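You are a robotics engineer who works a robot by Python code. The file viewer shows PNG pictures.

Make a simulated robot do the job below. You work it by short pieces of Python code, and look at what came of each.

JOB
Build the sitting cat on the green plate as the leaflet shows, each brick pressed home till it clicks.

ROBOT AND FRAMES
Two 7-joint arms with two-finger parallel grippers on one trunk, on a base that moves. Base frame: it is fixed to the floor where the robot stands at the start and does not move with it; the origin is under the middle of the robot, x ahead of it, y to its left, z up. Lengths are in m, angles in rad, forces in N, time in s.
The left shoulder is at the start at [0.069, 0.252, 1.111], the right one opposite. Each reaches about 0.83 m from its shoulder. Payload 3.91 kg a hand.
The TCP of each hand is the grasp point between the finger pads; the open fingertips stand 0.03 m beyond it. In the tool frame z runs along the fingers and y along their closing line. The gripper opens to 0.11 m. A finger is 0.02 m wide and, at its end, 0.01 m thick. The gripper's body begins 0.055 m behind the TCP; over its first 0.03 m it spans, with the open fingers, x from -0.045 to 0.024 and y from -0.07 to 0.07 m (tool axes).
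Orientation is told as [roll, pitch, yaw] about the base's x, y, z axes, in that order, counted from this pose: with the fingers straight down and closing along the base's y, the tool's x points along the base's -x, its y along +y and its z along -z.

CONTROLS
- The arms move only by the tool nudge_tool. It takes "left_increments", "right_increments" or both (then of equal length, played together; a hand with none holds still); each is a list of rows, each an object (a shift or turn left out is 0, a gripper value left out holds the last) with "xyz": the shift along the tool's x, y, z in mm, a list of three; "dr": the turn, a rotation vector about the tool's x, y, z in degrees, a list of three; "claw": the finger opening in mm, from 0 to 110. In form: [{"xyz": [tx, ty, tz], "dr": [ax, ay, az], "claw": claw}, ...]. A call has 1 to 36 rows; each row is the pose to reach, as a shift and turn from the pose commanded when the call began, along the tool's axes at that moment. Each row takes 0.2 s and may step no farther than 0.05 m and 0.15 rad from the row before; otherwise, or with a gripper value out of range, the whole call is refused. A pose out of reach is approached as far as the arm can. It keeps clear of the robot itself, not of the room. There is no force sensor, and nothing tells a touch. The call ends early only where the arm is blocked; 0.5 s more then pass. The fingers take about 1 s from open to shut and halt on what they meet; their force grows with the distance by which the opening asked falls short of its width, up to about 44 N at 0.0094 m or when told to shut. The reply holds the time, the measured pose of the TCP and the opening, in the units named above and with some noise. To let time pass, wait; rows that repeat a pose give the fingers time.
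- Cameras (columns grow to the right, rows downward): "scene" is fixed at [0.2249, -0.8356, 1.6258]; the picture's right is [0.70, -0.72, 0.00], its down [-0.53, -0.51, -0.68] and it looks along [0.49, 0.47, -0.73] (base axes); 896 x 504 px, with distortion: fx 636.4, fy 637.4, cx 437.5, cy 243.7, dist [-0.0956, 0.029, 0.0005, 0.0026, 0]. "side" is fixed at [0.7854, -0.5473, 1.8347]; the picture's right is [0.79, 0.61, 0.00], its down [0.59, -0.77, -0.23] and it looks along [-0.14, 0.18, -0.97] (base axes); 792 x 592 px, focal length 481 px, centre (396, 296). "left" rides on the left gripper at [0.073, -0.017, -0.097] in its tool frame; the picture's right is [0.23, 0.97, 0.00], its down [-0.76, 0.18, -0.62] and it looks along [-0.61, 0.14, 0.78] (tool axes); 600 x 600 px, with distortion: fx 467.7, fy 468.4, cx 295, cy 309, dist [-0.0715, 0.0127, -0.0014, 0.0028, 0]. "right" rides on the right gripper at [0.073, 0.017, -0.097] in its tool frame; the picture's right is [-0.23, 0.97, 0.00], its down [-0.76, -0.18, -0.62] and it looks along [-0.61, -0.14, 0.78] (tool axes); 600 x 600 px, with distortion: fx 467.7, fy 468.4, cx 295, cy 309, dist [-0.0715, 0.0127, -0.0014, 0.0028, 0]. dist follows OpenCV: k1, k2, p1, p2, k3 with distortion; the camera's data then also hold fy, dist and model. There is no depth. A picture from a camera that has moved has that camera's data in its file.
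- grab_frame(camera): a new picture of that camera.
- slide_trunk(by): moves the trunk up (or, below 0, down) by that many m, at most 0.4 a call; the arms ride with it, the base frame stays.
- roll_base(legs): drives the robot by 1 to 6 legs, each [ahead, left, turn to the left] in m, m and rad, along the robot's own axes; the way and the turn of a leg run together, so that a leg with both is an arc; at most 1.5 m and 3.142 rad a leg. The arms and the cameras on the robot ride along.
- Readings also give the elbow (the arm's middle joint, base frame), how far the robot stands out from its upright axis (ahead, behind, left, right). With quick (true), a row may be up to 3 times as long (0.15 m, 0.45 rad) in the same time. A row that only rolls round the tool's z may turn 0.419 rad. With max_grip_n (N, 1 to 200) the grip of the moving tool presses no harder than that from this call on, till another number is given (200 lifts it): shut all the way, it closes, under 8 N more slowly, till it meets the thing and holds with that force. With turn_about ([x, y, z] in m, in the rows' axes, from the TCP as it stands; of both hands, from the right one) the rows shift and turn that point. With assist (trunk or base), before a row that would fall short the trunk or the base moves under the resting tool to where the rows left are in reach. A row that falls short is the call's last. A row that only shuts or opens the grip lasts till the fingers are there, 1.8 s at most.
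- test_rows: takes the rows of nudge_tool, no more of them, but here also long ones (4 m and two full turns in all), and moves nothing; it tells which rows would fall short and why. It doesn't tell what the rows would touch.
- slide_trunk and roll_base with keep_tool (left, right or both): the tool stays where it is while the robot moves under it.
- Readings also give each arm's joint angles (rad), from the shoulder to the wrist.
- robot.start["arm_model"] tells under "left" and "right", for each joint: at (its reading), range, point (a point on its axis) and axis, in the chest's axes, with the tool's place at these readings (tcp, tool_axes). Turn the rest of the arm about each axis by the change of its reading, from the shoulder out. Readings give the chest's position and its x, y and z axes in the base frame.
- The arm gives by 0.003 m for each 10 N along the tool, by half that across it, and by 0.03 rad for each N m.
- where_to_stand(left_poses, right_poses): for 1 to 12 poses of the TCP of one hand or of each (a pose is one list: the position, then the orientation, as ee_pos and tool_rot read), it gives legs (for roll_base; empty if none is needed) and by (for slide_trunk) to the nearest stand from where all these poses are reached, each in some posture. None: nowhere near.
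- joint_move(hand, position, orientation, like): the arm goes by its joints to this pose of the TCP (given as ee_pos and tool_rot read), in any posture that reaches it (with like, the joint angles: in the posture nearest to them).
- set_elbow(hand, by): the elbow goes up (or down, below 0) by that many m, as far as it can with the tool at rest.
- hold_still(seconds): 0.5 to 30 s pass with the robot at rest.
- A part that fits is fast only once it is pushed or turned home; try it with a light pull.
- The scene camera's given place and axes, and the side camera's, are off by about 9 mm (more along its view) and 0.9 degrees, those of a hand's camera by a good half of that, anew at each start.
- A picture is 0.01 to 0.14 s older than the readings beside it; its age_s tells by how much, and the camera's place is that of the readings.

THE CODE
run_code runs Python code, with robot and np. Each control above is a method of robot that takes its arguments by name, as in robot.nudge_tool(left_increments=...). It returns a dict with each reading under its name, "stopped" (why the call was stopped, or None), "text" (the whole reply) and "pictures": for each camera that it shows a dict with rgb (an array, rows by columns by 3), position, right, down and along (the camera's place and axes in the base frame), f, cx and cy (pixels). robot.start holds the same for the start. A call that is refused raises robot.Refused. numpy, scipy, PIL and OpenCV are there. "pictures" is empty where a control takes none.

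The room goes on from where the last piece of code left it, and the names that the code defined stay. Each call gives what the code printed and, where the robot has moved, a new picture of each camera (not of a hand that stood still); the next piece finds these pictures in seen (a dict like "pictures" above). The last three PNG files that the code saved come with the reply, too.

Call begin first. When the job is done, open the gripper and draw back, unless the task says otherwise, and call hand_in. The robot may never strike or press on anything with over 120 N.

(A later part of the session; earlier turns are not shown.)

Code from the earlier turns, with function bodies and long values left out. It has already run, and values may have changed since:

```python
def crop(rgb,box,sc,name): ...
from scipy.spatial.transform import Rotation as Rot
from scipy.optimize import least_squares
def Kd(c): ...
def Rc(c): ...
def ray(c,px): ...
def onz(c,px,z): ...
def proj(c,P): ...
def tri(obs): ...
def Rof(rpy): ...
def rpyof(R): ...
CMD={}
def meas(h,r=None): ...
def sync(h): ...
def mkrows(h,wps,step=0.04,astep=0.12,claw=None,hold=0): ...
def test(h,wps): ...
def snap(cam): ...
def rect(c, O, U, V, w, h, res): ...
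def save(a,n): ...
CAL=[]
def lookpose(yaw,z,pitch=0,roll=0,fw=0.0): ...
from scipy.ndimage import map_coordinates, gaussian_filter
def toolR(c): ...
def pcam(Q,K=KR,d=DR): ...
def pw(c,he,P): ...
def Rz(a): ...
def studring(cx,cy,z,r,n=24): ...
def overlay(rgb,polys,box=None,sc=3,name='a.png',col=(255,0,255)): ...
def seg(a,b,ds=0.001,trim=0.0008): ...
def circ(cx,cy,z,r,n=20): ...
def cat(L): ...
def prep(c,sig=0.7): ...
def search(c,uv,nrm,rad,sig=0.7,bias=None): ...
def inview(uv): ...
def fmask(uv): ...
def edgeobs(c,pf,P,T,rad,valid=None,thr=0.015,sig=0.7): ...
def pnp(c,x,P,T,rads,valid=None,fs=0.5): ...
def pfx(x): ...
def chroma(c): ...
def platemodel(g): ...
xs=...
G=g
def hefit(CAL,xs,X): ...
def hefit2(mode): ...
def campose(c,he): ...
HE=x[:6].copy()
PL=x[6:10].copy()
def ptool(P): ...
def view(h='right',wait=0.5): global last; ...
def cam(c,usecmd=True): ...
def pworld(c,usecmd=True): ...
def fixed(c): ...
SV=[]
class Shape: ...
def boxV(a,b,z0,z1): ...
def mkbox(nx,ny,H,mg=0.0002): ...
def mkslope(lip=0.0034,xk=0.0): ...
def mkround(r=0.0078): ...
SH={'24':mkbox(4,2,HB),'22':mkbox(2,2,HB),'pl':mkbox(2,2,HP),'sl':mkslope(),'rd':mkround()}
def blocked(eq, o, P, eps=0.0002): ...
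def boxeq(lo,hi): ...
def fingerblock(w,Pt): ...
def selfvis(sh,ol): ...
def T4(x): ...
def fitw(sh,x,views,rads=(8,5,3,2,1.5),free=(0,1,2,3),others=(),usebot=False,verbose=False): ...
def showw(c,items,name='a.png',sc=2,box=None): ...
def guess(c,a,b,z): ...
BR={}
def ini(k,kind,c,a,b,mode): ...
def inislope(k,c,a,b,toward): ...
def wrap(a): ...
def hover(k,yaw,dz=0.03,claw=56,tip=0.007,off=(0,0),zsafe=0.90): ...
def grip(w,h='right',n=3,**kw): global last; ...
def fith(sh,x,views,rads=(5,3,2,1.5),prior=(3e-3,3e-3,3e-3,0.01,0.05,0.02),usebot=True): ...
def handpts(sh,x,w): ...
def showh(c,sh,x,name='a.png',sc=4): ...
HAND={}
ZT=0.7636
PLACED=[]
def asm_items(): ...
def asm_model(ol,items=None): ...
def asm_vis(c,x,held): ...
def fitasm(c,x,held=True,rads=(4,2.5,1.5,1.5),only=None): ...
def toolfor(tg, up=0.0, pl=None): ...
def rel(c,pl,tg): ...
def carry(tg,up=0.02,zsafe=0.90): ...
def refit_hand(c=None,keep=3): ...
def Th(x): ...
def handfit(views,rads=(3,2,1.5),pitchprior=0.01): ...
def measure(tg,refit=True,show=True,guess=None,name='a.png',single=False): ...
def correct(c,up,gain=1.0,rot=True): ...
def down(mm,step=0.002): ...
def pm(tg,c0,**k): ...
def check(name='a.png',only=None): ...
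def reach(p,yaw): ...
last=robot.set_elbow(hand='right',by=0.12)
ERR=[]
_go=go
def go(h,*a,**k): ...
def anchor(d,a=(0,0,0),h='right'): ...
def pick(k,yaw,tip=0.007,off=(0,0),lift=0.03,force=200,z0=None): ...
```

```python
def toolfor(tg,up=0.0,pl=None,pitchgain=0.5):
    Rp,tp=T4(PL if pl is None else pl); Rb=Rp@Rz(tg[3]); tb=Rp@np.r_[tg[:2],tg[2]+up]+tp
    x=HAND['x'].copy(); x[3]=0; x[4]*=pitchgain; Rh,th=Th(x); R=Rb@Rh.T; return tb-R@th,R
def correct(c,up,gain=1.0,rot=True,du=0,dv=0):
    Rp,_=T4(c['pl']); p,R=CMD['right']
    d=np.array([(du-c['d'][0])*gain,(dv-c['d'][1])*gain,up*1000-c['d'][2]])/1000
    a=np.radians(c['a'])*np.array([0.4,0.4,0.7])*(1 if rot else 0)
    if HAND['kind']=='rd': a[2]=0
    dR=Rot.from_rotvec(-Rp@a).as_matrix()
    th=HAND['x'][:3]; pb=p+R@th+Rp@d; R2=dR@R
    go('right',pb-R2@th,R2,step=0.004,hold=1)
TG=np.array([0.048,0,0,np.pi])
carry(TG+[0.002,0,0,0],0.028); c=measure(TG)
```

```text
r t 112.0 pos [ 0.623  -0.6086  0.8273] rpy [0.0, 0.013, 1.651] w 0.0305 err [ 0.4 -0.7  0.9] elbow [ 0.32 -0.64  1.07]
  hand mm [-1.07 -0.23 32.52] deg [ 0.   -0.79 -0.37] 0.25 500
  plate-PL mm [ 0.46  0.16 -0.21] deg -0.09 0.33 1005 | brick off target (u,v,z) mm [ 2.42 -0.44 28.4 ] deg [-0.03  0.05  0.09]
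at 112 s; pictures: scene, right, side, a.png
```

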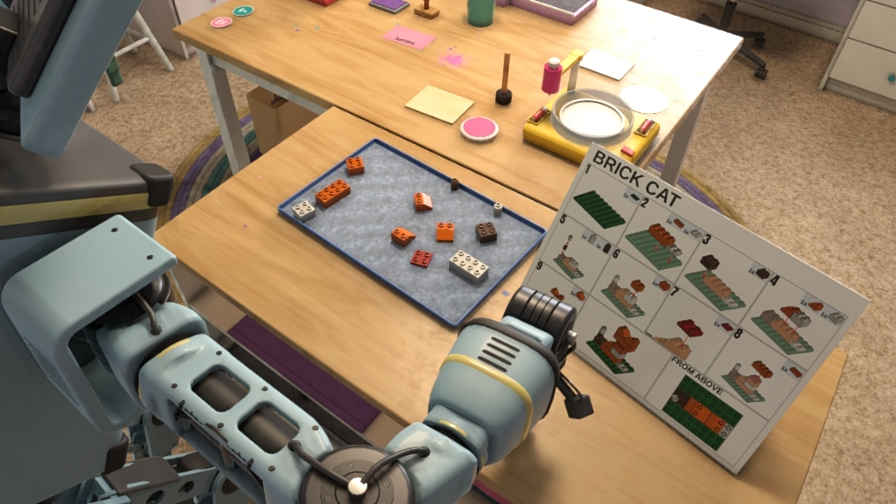

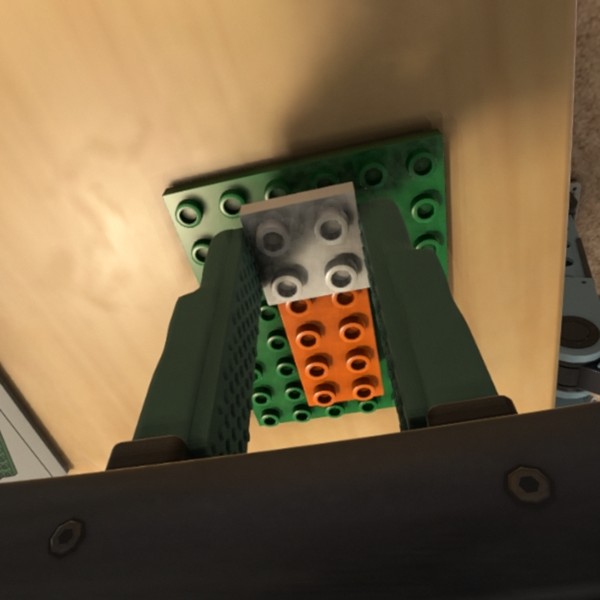

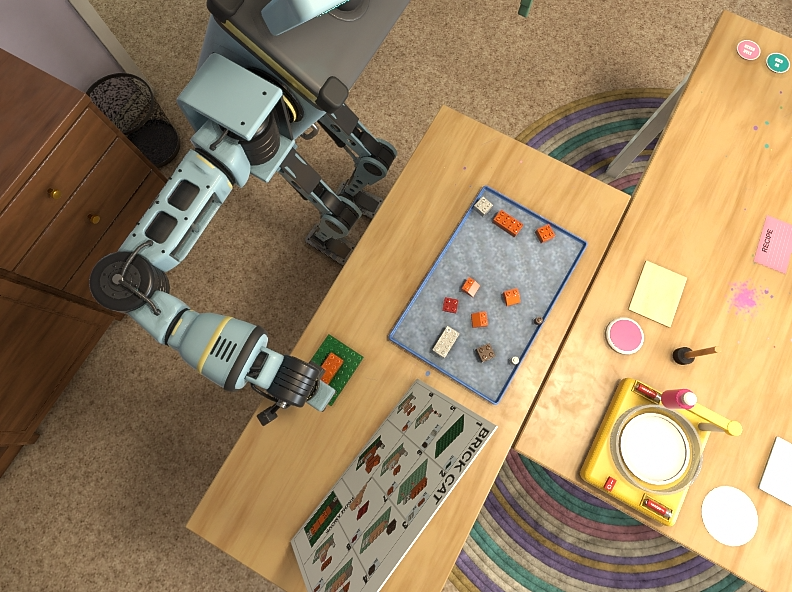

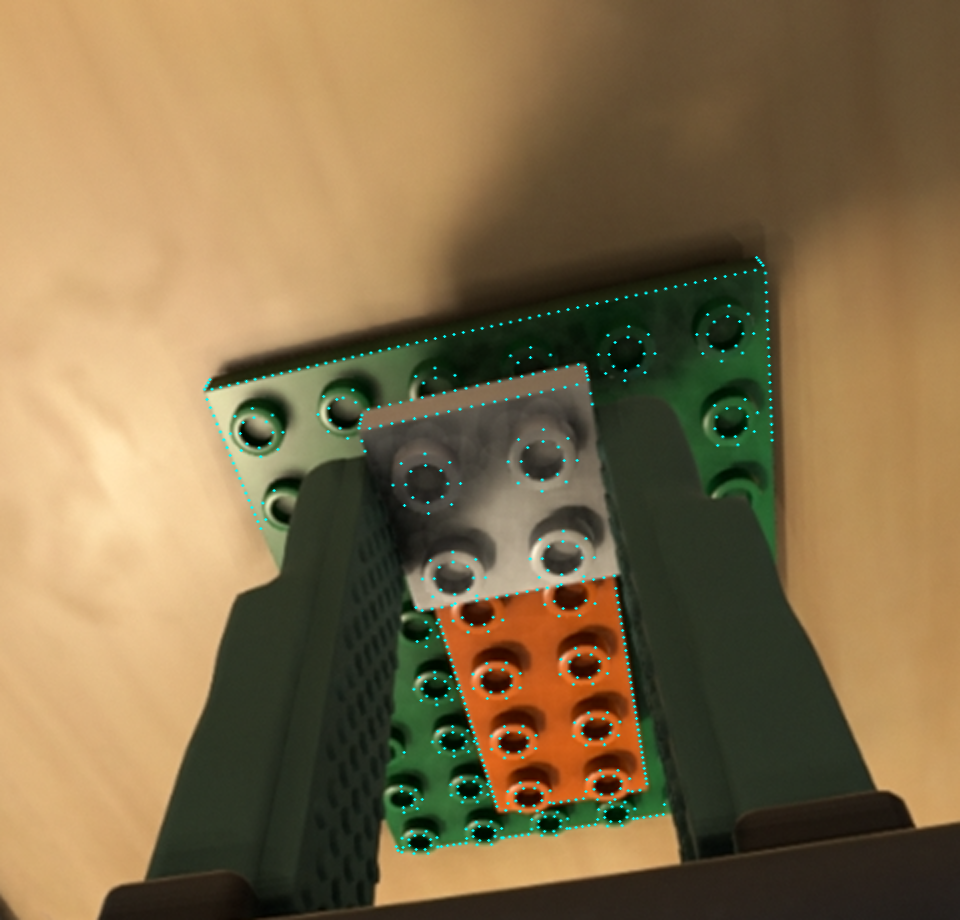

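```python
correct(c,0.008,gain=0.8,du=1.5,rot=False); c=measure(TG,show=False)
correct(c,0.006,gain=0.8,du=0.1,rot=False); c=measure(TG)
```

```text
r t 114.0 pos [ 0.6216 -0.6094  0.8076] rpy [0.0, 0.013, 1.649] w 0.0305 err [-1.3 -2.2  1.6] elbow [ 0.33 -0.65  1.07]
  hand mm [-0.96 -0.22 32.34] deg [ 0.   -0.79 -0.35] 0.3 751
  plate-PL mm [ 0.49  0.77 -1.3 ] deg -0.09 0.35 750 | brick off target (u,v,z) mm [ 2.35 -0.12  9.27] deg [0.07 0.13 0.09]
r t 115.2 pos [ 0.6217 -0.6062  0.8049] rpy [0.0, 0.013, 1.649] w 0.0305 err [-1.2 -0.8  2.1] elbow [ 0.32 -0.64  1.06]
  hand mm [-0.89 -0.21 32.26] deg [ 0.   -0.68 -0.33] 0.3 1005
  plate-PL mm [ 0.86  0.65 -1.13] deg 0.04 0.33 728 | brick off target (u,v,z) mm [ 0.48 -0.42  5.9 ] deg [0.21 0.   0.05]
at 116 s; pictures: scene, right, side, a.png
```

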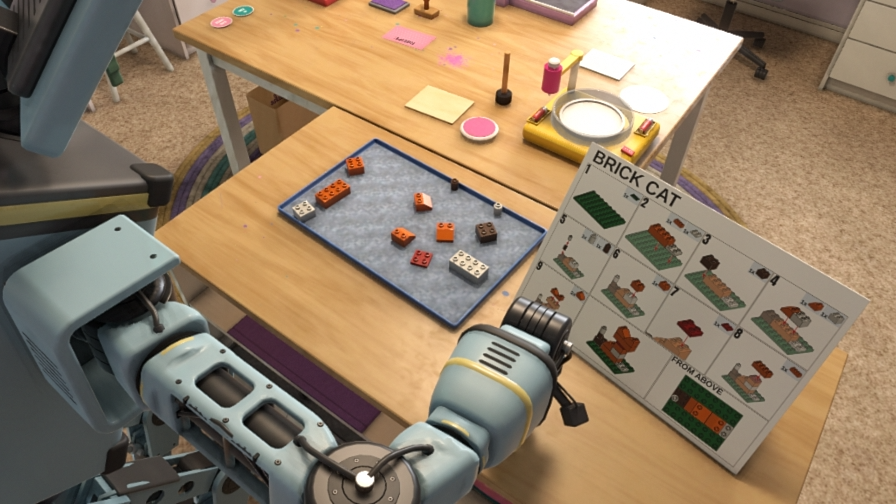

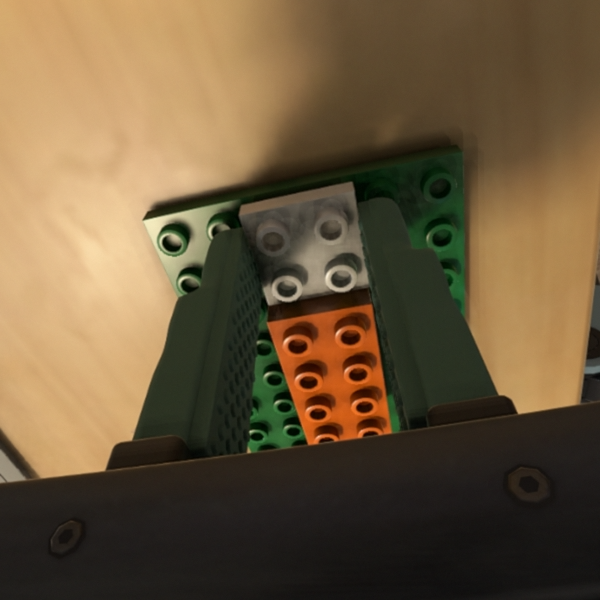

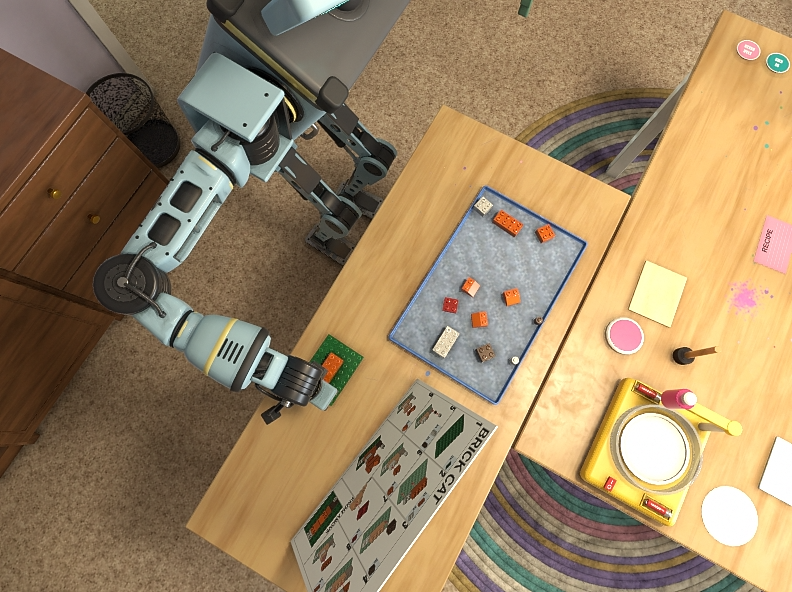

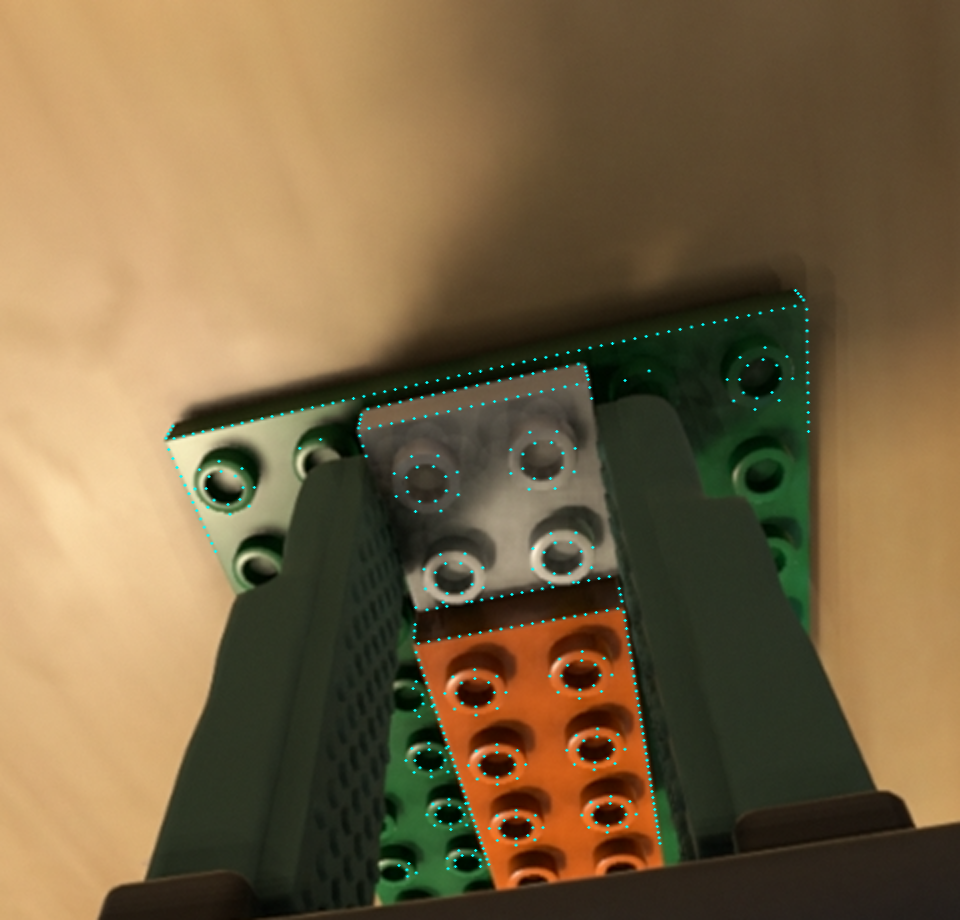

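```python
correct(c,0.005,gain=1.0,rot=False); c=measure(TG,show=False)
correct(c,0.0025,gain=0.7,rot=False); c=measure(TG,show=False)
down(3); c=pm(TG,c)
```

```text
r t 116.1 pos [ 0.6223 -0.6058  0.8037] rpy [0.0, 0.013, 1.649] w 0.0305 err [-1.  -0.9  1.8] elbow [ 0.33 -0.64  1.07]
  hand mm [-0.76 -0.2  32.1 ] deg [ 0.   -0.57 -0.26] 0.28 992
  plate-PL mm [ 0.55  0.47 -0.99] deg -0.03 0.33 703 | brick off target (u,v,z) mm [-0.05  0.32  5.03] deg [ 0.13 -0.07  0.14]
r t 117.1 pos [ 0.6226 -0.6055  0.8011] rpy [0.0, 0.013, 1.649] w 0.0305 err [-0.5 -0.6  1.8] elbow [ 0.33 -0.64  1.07]
  hand mm [-0.7  -0.19 32.07] deg [ 0.   -0.43 -0.27] 0.26 993
  plate-PL mm [ 0.49  0.48 -2.05] deg -0.04 0.37 647 | brick off target (u,v,z) mm [0.14 0.08 3.59] deg [-0.03 -0.36  0.06]
r t 118.3 pos [ 0.6226 -0.6055  0.8007] rpy [-0.001, 0.013, 1.649] w 0.0305 err [-0.5 -0.6  4.4] elbow [ 0.33 -0.64  1.07]
  hand mm [-0.73 -0.2  32.18] deg [ 0.   -0.34 -0.  ] 0.24 247
  plate-PL mm [ 0.35  1.45 -3.83] deg 0.34 0.38 338 | brick off target (u,v,z) mm [ 1.12 -0.12  2.25] deg [ 0.05 -0.5  -0.08]
at 119 s; pictures: scene, right, side, a.png
```

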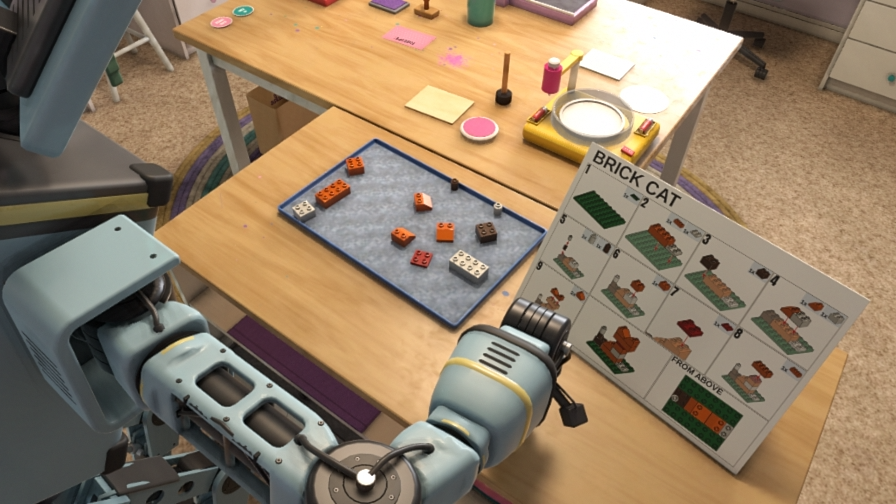

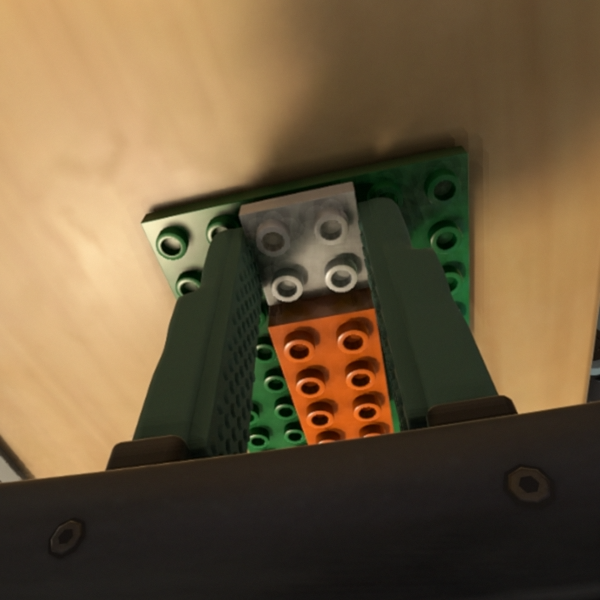

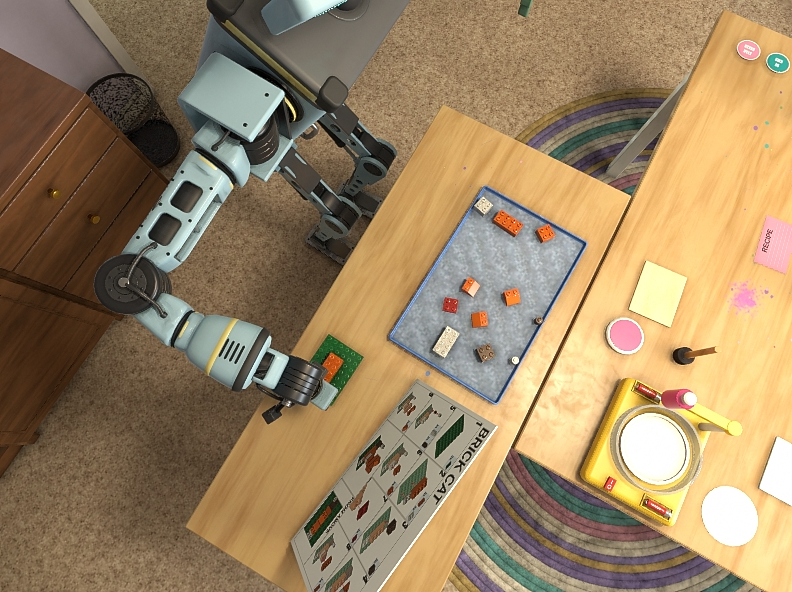

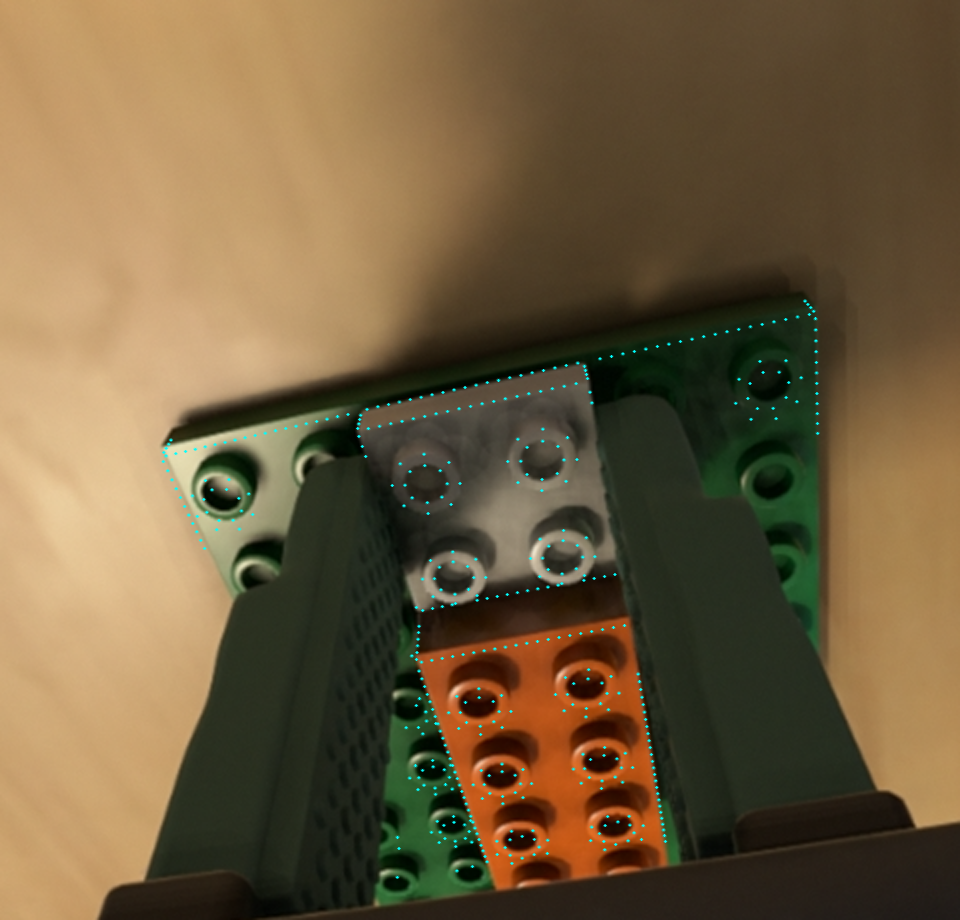

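```python
def pm(tg,c0,show=False,name='a.png'):
    global last
    last=robot.hold_still(seconds=0.5)
    e=meas('right')[0]-CMD['right'][0]; e0=c0['p']-c0['cmd'][0]
    g=c0['pl'].copy(); g[2]-=(e-e0)[2]
    return measure(tg,guess=g,single=True,show=show,name=name)
c['pl']=PL+np.array([0.0005,0.0005,-0.0046,0]); c=pm(TG,c)
down(2); c=pm(TG,c)
down(2); c=pm(TG,c,show=True)
```

```text
hand mm [-0.71 -0.2  32.17] deg [ 0.   -0.28 -0.  ] 0.24 249
  plate-PL mm [ 0.54  0.48 -4.68] deg -0.03 0.37 643 | brick off target (u,v,z) mm [0.16 0.08 3.13] deg [ 0.05 -0.55  0.29]
r t 120.5 pos [ 0.6229 -0.6053  0.8007] rpy [-0.004, 0.013, 1.649] w 0.0305 err [-0.2 -0.4  6.4] elbow [ 0.33 -0.64  1.07]
  hand mm [-0.73 -0.2  32.18] deg [ 0.   -0.3  -0.01] 0.25 243
  plate-PL mm [ 0.54  0.46 -5.97] deg 0.03 0.35 647 | brick off target (u,v,z) mm [0.11 0.08 2.4 ] deg [ 0.15 -0.51  0.25]
r t 122.2 pos [ 0.6229 -0.6053  0.8007] rpy [-0.002, 0.013, 1.649] w 0.0305 err [-0.2 -0.4  8.4] elbow [ 0.33 -0.64  1.07]
  hand mm [-0.74 -0.21 32.21] deg [ 0.   -0.29 -0.01] 0.25 240
  plate-PL mm [ 0.51  0.48 -7.92] deg 0.02 0.35 644 | brick off target (u,v,z) mm [0.1  0.09 2.32] deg [ 0.08 -0.49  0.25]
at 123 s; pictures: scene, side, a.png
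```

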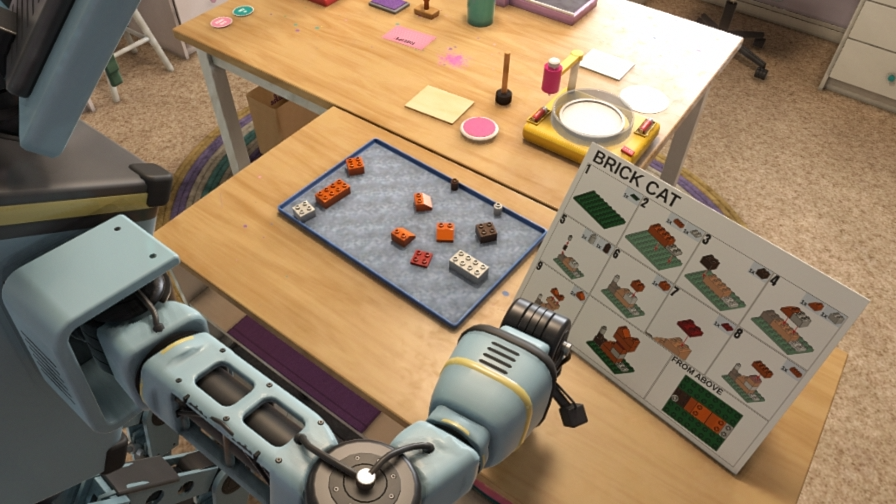

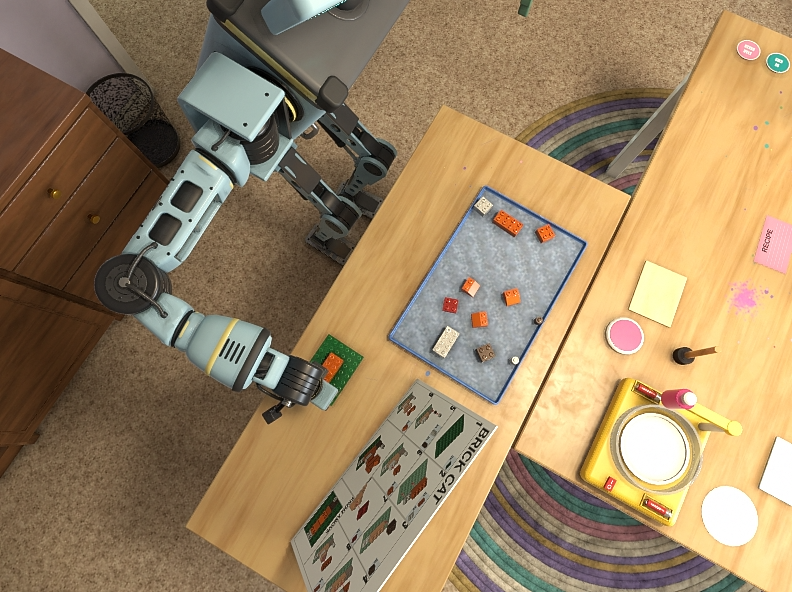

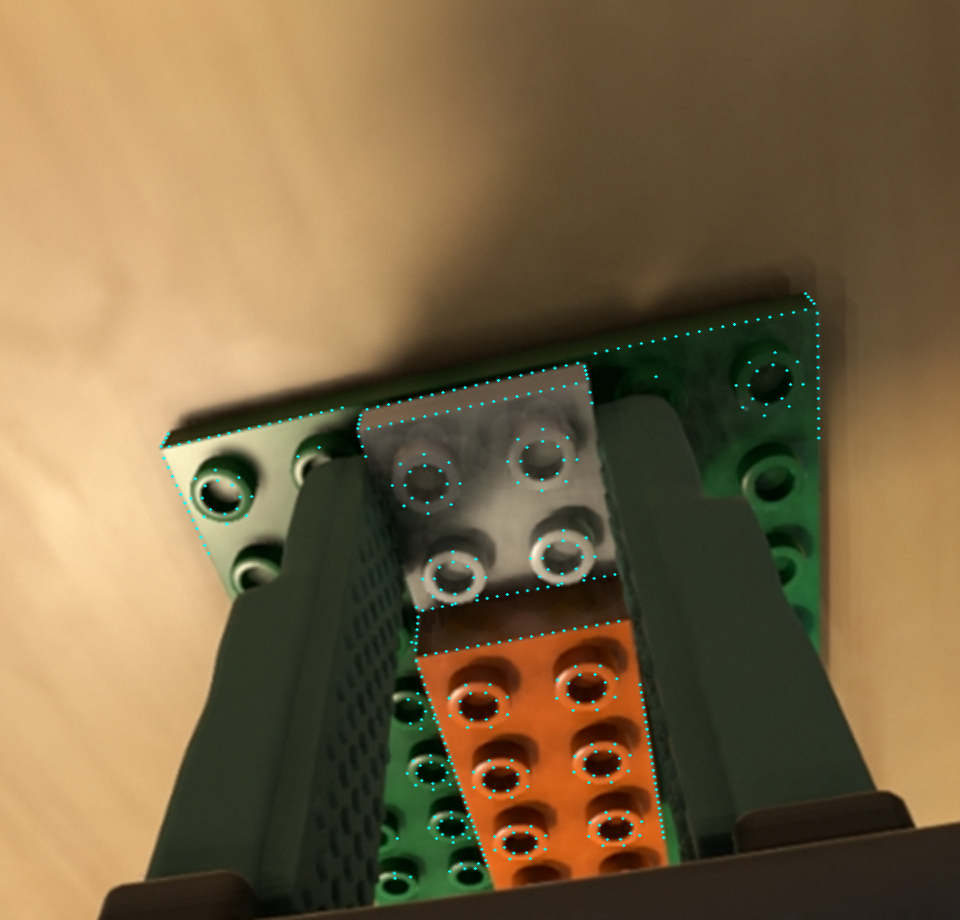

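```python
down(-7.4); grip(44)
go('right',CMD['right'][0]+[0,0,0.025],step=0.01)
PLACED.append(('wp','pl',TG.copy()))
c=check()
def toolheight(c,guess):
    pl,e,n=fitasm(c,guess,held=False); R,t=T4(pl); tip=R.T@(c['cmd'][0]+toolR(c)@[0,0,0.03]-t); c['pl']=pl
    print('  tip in plate frame mm',(tip*1000).round(2),'plate-PL',((pl-PL)[:3]*1000).round(2),round(e,2),n); return tip
def presspose(u,v,z,yaw=np.pi,pl=None):
    R,t=T4(PL if pl is None else pl); return R@[u,v,z+0.03]+t, Rof((0,0,(PL if pl is None else pl)[3]+yaw))
PL[:2]=c['pl'][:2]
p,R=presspose(0.048,0,0.018); go('right',CMD['right'][0],R,claw=8,hold=3); go('right',p,R,step=0.005)
c=view(); toolheight(c,PL)
```

```text
r t 124.3 pos [ 0.623  -0.6045  0.8002] rpy [-0.002, 0.014, 1.652] w 0.0305 err [-0.1  0.4  0.5] elbow [ 0.33 -0.64  1.07]
grip 0.0435 None
r t 126.3 pos [ 0.6211 -0.6053  0.8266] rpy [-0.001, 0.013, 1.649] w 0.0435 err [-2.  -0.4  1.9] elbow [ 0.32 -0.64  1.07]
  plate-PL mm [ 0.55  0.23 -1.88] deg 0.09 0.28 944
   o24b dz only 0.19 0.42 500 | free [ 1.01 -0.14  1.37] -0.04 0.29
   wp dz only 2.42 0.32 274 | free [ 0.4  -0.    3.17] -0.1 0.26
r t 127.6 pos [ 0.6211 -0.6057  0.8264] rpy [-0.003, -0.001, 1.642] w 0.0068 err [-2.  -0.8  1.7] elbow [ 0.32 -0.64  1.07]
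r t 128.6 pos [ 0.6237 -0.6046  0.816 ] rpy [-0.003, -0.001, 1.64] w 0.0068 err [0.5 0.2 2.3] elbow [ 0.32 -0.64  1.07]
  tip in plate frame mm [48.72 -0.12 19.67] plate-PL [-0.06  0.68 -1.67] 0.23 656
at 129 s; pictures: scene, right, side, a.png
```

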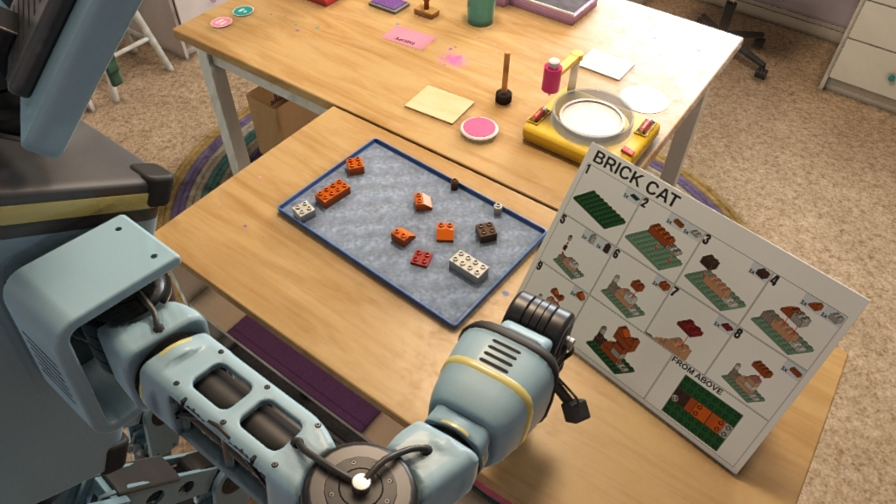

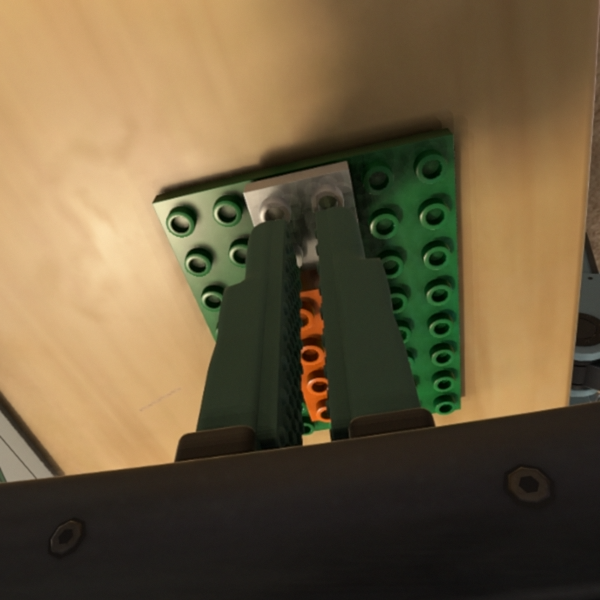

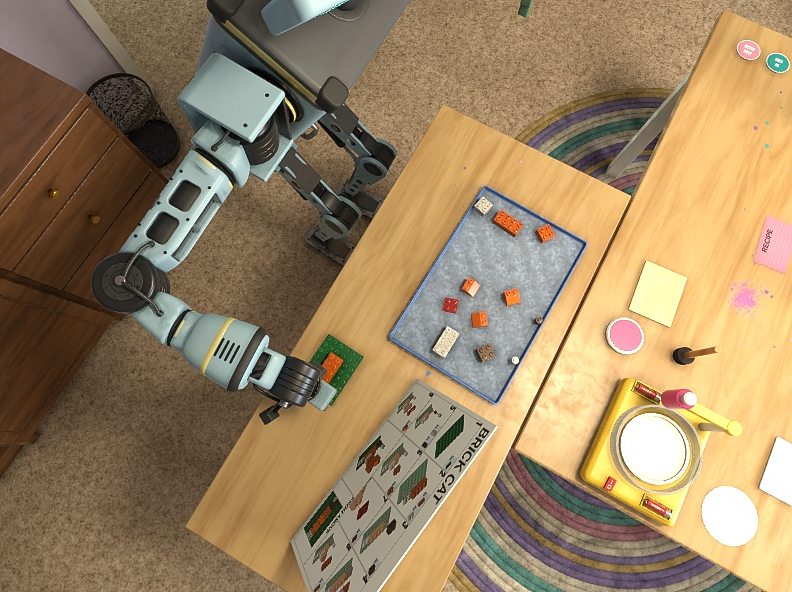

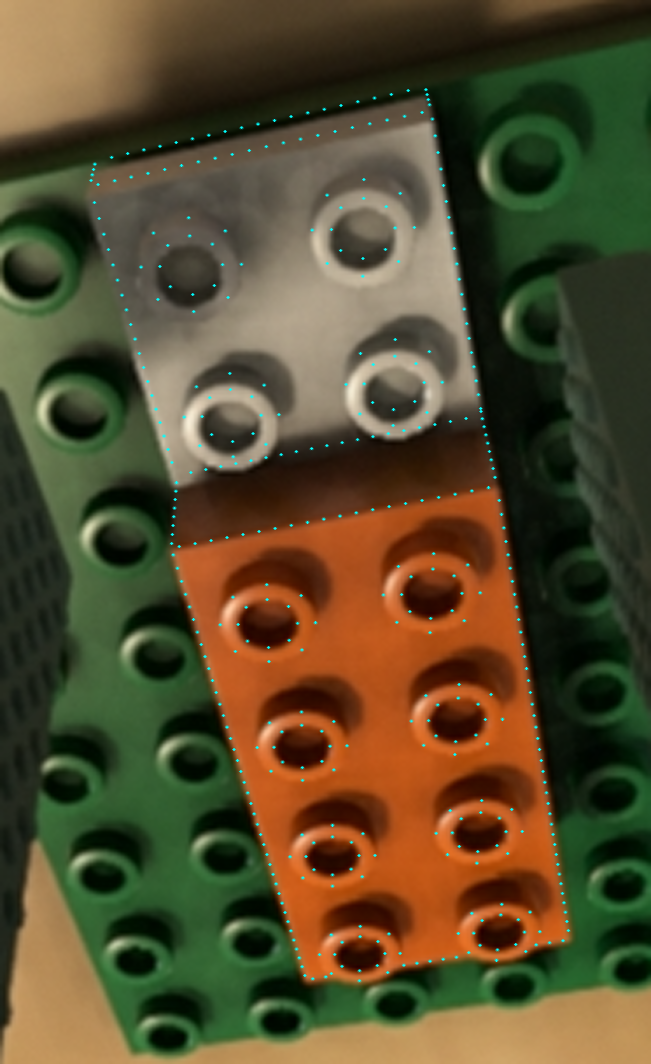

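```python
def th_(c0):
    c=view(); e=c['p']-c['cmd'][0]; e0=c0['p']-c0['cmd'][0]; g=c0['pl'].copy(); g[2]-=(e-e0)[2]; toolheight(c,g); return c
for d in (7,4,4,3):
    down(d); c=th_(c)
```

```text
r t 130.2 pos [ 0.6224 -0.6056  0.8087] rpy [-0.003, 0.001, 1.64] w 0.0068 err [-0.8 -0.8  2. ] elbow [ 0.32 -0.65  1.07]
  tip in plate frame mm [48.79 -0.25 13.32] plate-PL [ 0.09  0.72 -2.32] 0.25 596
r t 131.6 pos [ 0.6223 -0.6056  0.8085] rpy [-0.003, 0.001, 1.64] w 0.0069 err [-0.9 -0.8  5.8] elbow [ 0.32 -0.65  1.07]
  tip in plate frame mm [48.8  -0.25 13.08] plate-PL [ 0.17  0.75 -6.08] 0.23 596
r t 133.0 pos [ 0.6219 -0.6056  0.8068] rpy [-0.004, 0.004, 1.641] w 0.0069 err [-1.3 -0.8  8.1] elbow [ 0.33 -0.65  1.07]
  tip in plate frame mm [48.89 -0.3  10.91] plate-PL [ 0.27  0.81 -7.91] 0.26 624
r t 134.2 pos [ 0.6219 -0.6056  0.8068] rpy [-0.006, 0.004, 1.641] w 0.0069 err [-1.3 -0.8 11.1] elbow [ 0.33 -0.65  1.07]
  tip in plate frame mm [48.88 -0.31 10.87] plate-PL [  0.3    0.79 -10.87] 0.27 617
at 135 s; pictures: scene, right, side
```

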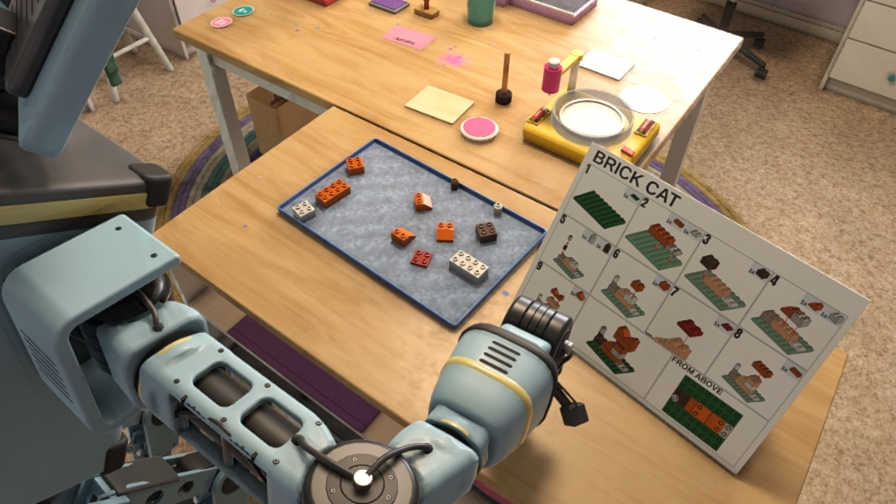

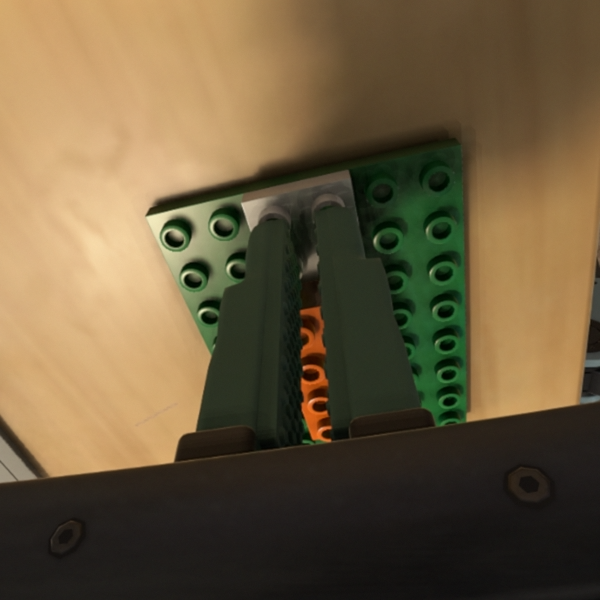

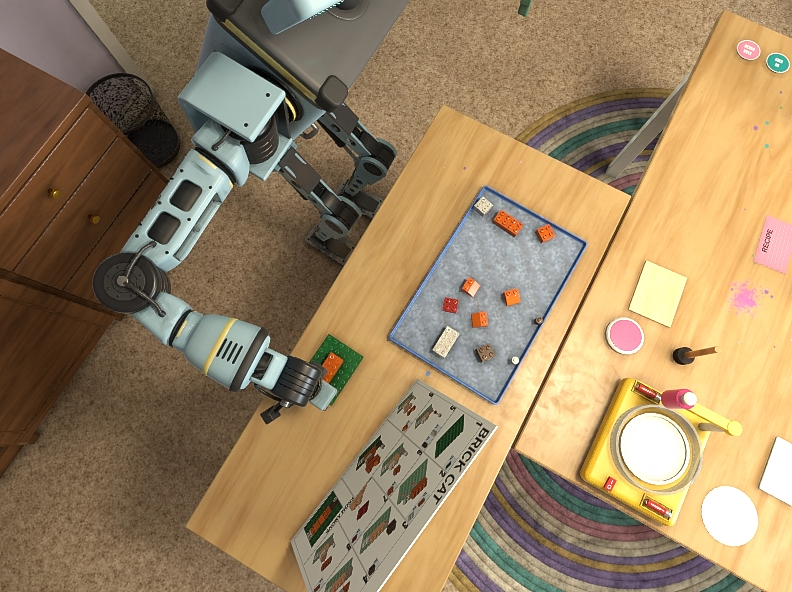

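```python
go('right',CMD['right'][0]+[0,0,0.045],step=0.01); grip(60)
anchor((-0.4,-0.5,1.0))
c=check('b.png')
print(reach(BR['br22'][1],-0.511))
c=hover('br22',-0.511,claw=52,dz=0.022)
```

```text
r t 136.1 pos [ 0.6232 -0.6077  0.8435] rpy [-0.003, 0.0, 1.64] w 0.0068 err [-0.  -2.9  2.8] elbow [ 0.32 -0.65  1.07]
grip 0.0593 None
  plate-PL mm [-0.62  0.58 -1.4 ] deg 0.18 0.23 1267
   o24b dz only 0.2 0.41 506 | free [ 1.08 -0.19  1.61] -0.07 0.28
   wp dz only -0.0 0.25 285 | free [ 0.5  -0.09  1.14] 0.02 0.24
every row is in reach
r t 144.1 pos [ 0.87   -0.3203  0.8221] rpy [-0.001, -0.003, -0.511] w 0.0525 err [-0.3 -0.2 -0.5] elbow [ 0.59 -0.44  1.04]
br22 fit [ 0.87   -0.3204  0.7636 -0.5229] 0.31 301 free z [ 0.8706 -0.3211  0.762  -0.5213] 0.21
at 145 s; pictures: scene, right, side, b.png, a.png
```

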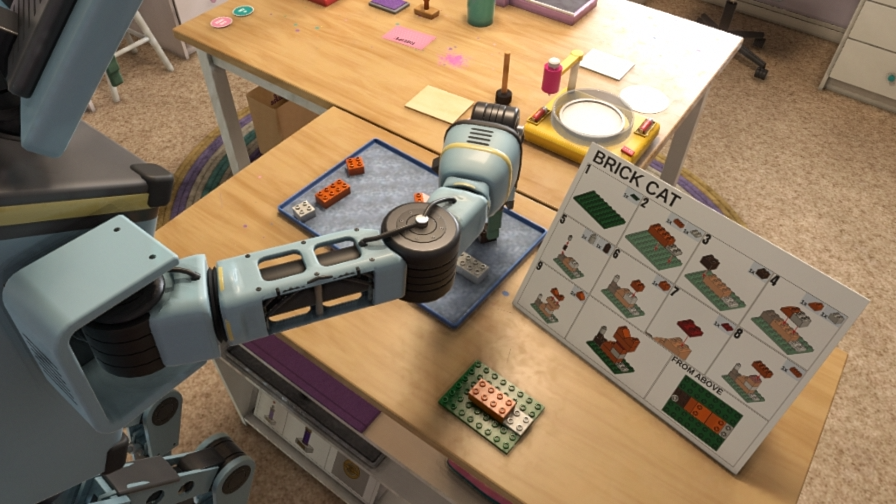

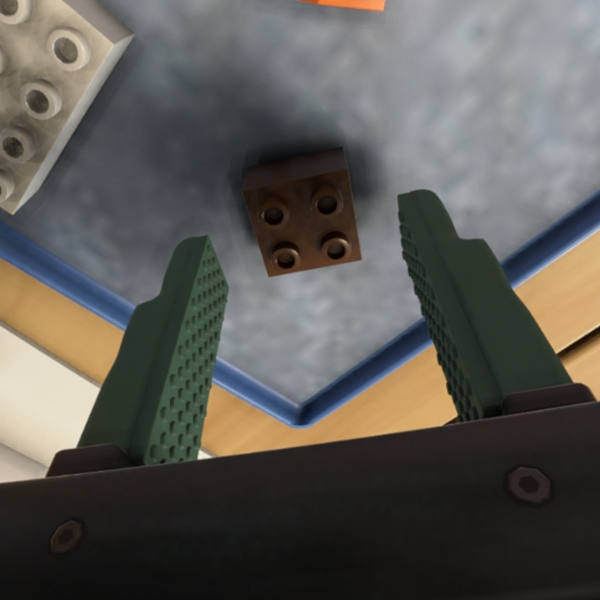

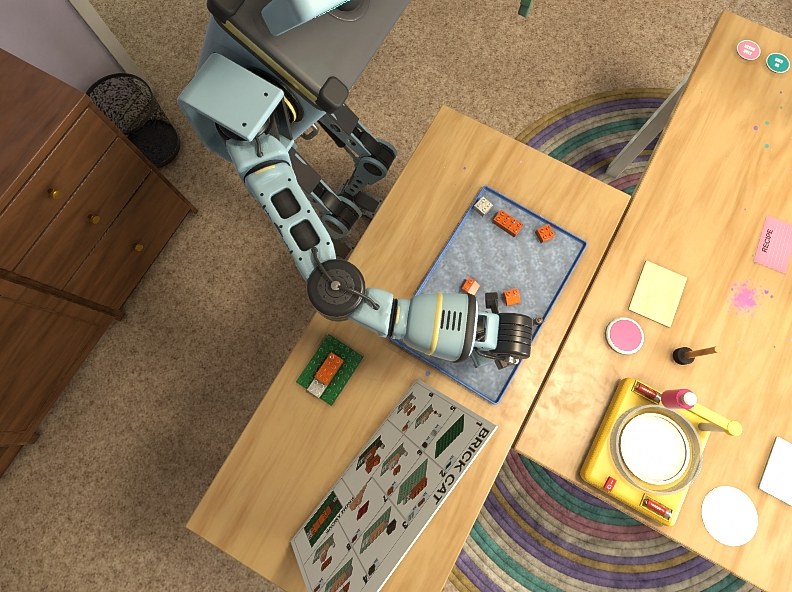

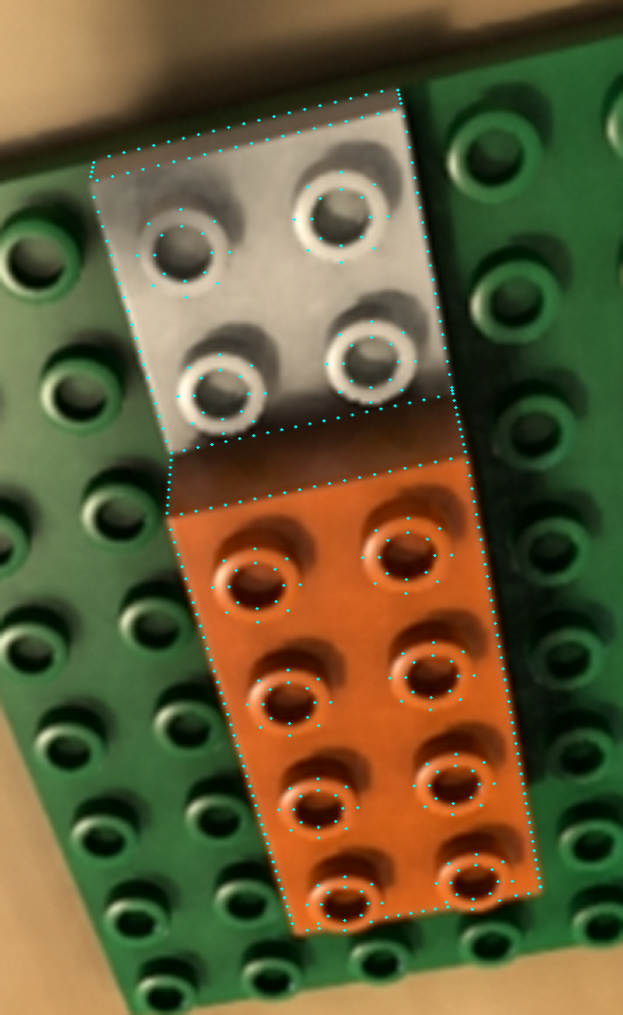

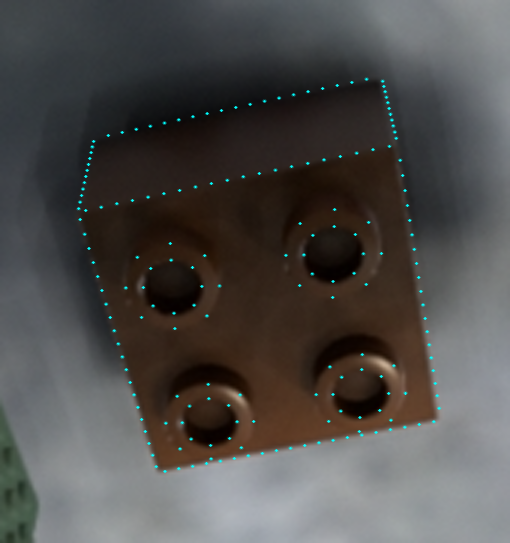

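```python
GAM=[0.5]
def prep(c,sig=0.7):
    k='_g%g_%g'%(sig,GAM[0])
    if k not in c:
        im=(c['rgb'].astype('f4')/255+0.02)**GAM[0]
        c[k]=np.stack([gaussian_filter(im[...,i],sig) for i in range(3)],-1)
    return c[k]
cb=c
for g in (0.5,1.0,1.5):
    GAM[0]=g
    print(g,'brown',fitw(SH['22'],BR['br22'][1],[cb],rads=(2,1.5,1.5))[0], 'survey z',[round(fitw(SH[BR[k][0]],BR[k][1],[SV[i]],rads=(3,2,1.5,1.5))[0][2]*1000,1) for k,i in [('br22',0),('w24',0),('red',0),('s3',0),('s1',0),('red',1),('s1',1),('o24b',1),('o24b',2),('o24a',2),('wp',2),('o22',2),('w22',3),('o24a',3)]])
    print('   plate',[round(fitasm(dict(cc,w=0.11),PL,held=False,only=[0])[0][2]*1000,1) for cc in CAL[:0]])
GAM[0]=0.5
```

```text
0.5 brown [ 0.8706 -0.3211  0.7619 -0.5205] survey z [np.float64(762.2), np.float64(764.0), np.float64(763.2), np.float64(764.6), np.float64(770.6), np.float64(760.9), np.float64(762.8), np.float64(762.5), np.float64(762.6), np.float64(762.9), np.float64(764.0), np.float64(761.7), np.float64(764.4), np.float64(762.7)]
   plate []
1.0 brown [ 0.8705 -0.321   0.7622 -0.5213] survey z [np.float64(762.6), np.float64(763.8), np.float64(762.9), np.float64(764.2), np.float64(771.1), np.float64(761.3), np.float64(762.8), np.float64(762.6), np.float64(762.8), np.float64(762.9), np.float64(763.6), np.float64(762.7), np.float64(764.0), np.float64(763.0)]
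   plate []
1.5 brown [ 0.8705 -0.321   0.7624 -0.5216] survey z [np.float64(762.9), np.float64(763.8), np.float64(761.6), np.float64(763.2), np.float64(771.5), np.float64(762.2), np.float64(762.7), np.float64(762.6), np.float64(762.7), np.float64(762.8), np.float64(763.2), np.float64(763.0), np.float64(763.7), np.float64(763.1)]
   plate []
at 145 s; pictures: none, as the robot has not moved
```

```python
GAM[0]=1.4
def search(c,uv,nrm,rad,sig=0.7,bias=None):
    im=prep(c,sig); s=np.arange(-rad-0.5,rad+0.51,0.25)
    pts=uv[:,None,:]+nrm[:,None,:]*s[None,:,None]
    tang=np.c_[-nrm[:,1],nrm[:,0]]; prof=0
    for o in (-0.8,0,0.8):
        q=pts+tang[:,None,:]*o
        prof=prof+np.stack([map_coordinates(im[...,i],[q[...,1],q[...,0]],order=1,mode='nearest') for i in range(3)],-1)/3
    ga=GAM[0]; sc_=(0.5/ga)/prof.mean(1,keepdims=True)**((ga-0.5)/ga)
    g=np.linalg.norm((prof[:,4:]-prof[:,:-4])*sc_,axis=-1); ss=s[2:-2]
    gw=g*np.exp(-0.5*(ss/(bias or rad*1.2))**2)
    ismax=np.zeros_like(g,bool); ismax[:,1:-1]=(g[:,1:-1]>=g[:,2:])&(g[:,1:-1]>=g[:,:-2])
    k=np.argmax(gw*ismax,1); ok=ismax[np.arange(len(k)),k]; k=np.clip(k,1,len(ss)-2); ii=np.arange(len(k))
    a,b,d=g[ii,k-1],g[ii,k],g[ii,k+1]
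    off=ss[k]+0.25*np.clip(0.5*(a-d)/np.minimum(a-2*b+d,-1e-9),-1,1)
    return off,b*ok
print('survey z',[round(float(fitw(SH[BR[k][0]],BR[k][1],[SV[i]],rads=(3,2,1.5,1.5))[0][2])*1000,1) for k,i in [('br22',0),('w24',0),('red',0),('s3',0),('red',1),('s1',1),('o24b',1),('o24b',2),('o24a',2),('wp',2),('o22',2),('w22',3),('o24a',3)]])
# refit the plate's shape numbers with the new edge finder
g=G.copy(); xs2=xs.copy()
for rad in [1.5,1.5]:
    P,T=platemodel(g); E=[edgeobs(c,pfx(x),P,T,rad,fmask) for c,x in zip(CAL,xs2)]
    def f(y):
        P,_=platemodel(y[:4]); return np.concatenate([((pfx(y[4+6*i:10+6*i])(P[idx])-tg)*n).sum(1)*w for i,(idx,tg,n,w) in enumerate(E)])
    s=least_squares(f,np.r_[g,xs2.ravel()],loss='cauchy',f_scale=0.5,x_scale=np.r_[[.001]*4,([.001]*3+[.01]*3)*12],max_nfev=12)
    g=s.x[:4]; xs2=s.x[4:].reshape(-1,6); print(g*1000,np.median(abs(s.fun)))
xs_old=xs; xs=xs2; x,res=hefit2(2); print(x,res.std(0).round(2), HE)
ZT=0.7630
BR['br22'][1]=fitw(SH['22'],np.r_[BR['br22'][1][:2],ZT,-0.52],[cb],rads=(2,1.5),free=(0,1,3))[0]
c=pick('br22',-0.521)
```

```text
survey z [762.9, 763.8, 762.6, 764.5, 761.2, 762.6, 762.5, 762.8, 762.7, 763.2, 762.4, 763.7, 763.0]
[4.2644 4.5567 2.9593 0.2667] 0.16853457781174194
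[4.2676 4.5543 2.9596 0.2652] 0.17201793599408377
[-0.0044 -0.0056  0.0086  0.0045  0.0032 -0.0014  0.6192 -0.5571  0.7659 -1.4922 -0.0011  0.0027] [0.29 0.24 0.29 0.41 0.4  0.12] [-0.0044 -0.0053  0.0087  0.0039  0.0008  0.0014]
r t 145.5 pos [ 0.8692 -0.3218  0.8013] rpy [-0.002, 0.0, -0.518] w 0.0525 err [-1.  -1.1  1.3] elbow [ 0.59 -0.44  1.03]
grip 0.0302 None
r t 147.9 pos [ 0.8708 -0.3211  0.8306] rpy [-0.002, 0.0, -0.518] w 0.0302 err [ 0.6 -0.4  0.6] elbow [ 0.59 -0.45  1.04]
in hand (loose) mm [-1.1583 -0.1969 37.2709] deg [-0.012  -0.178  -0.0889] 0.16 282
in hand mm [-1.1476 -0.179  37.2462] deg [ 0.0004 -0.1843 -0.0023] 0.17 282
at 148 s; pictures: scene, right, side, a.png
```

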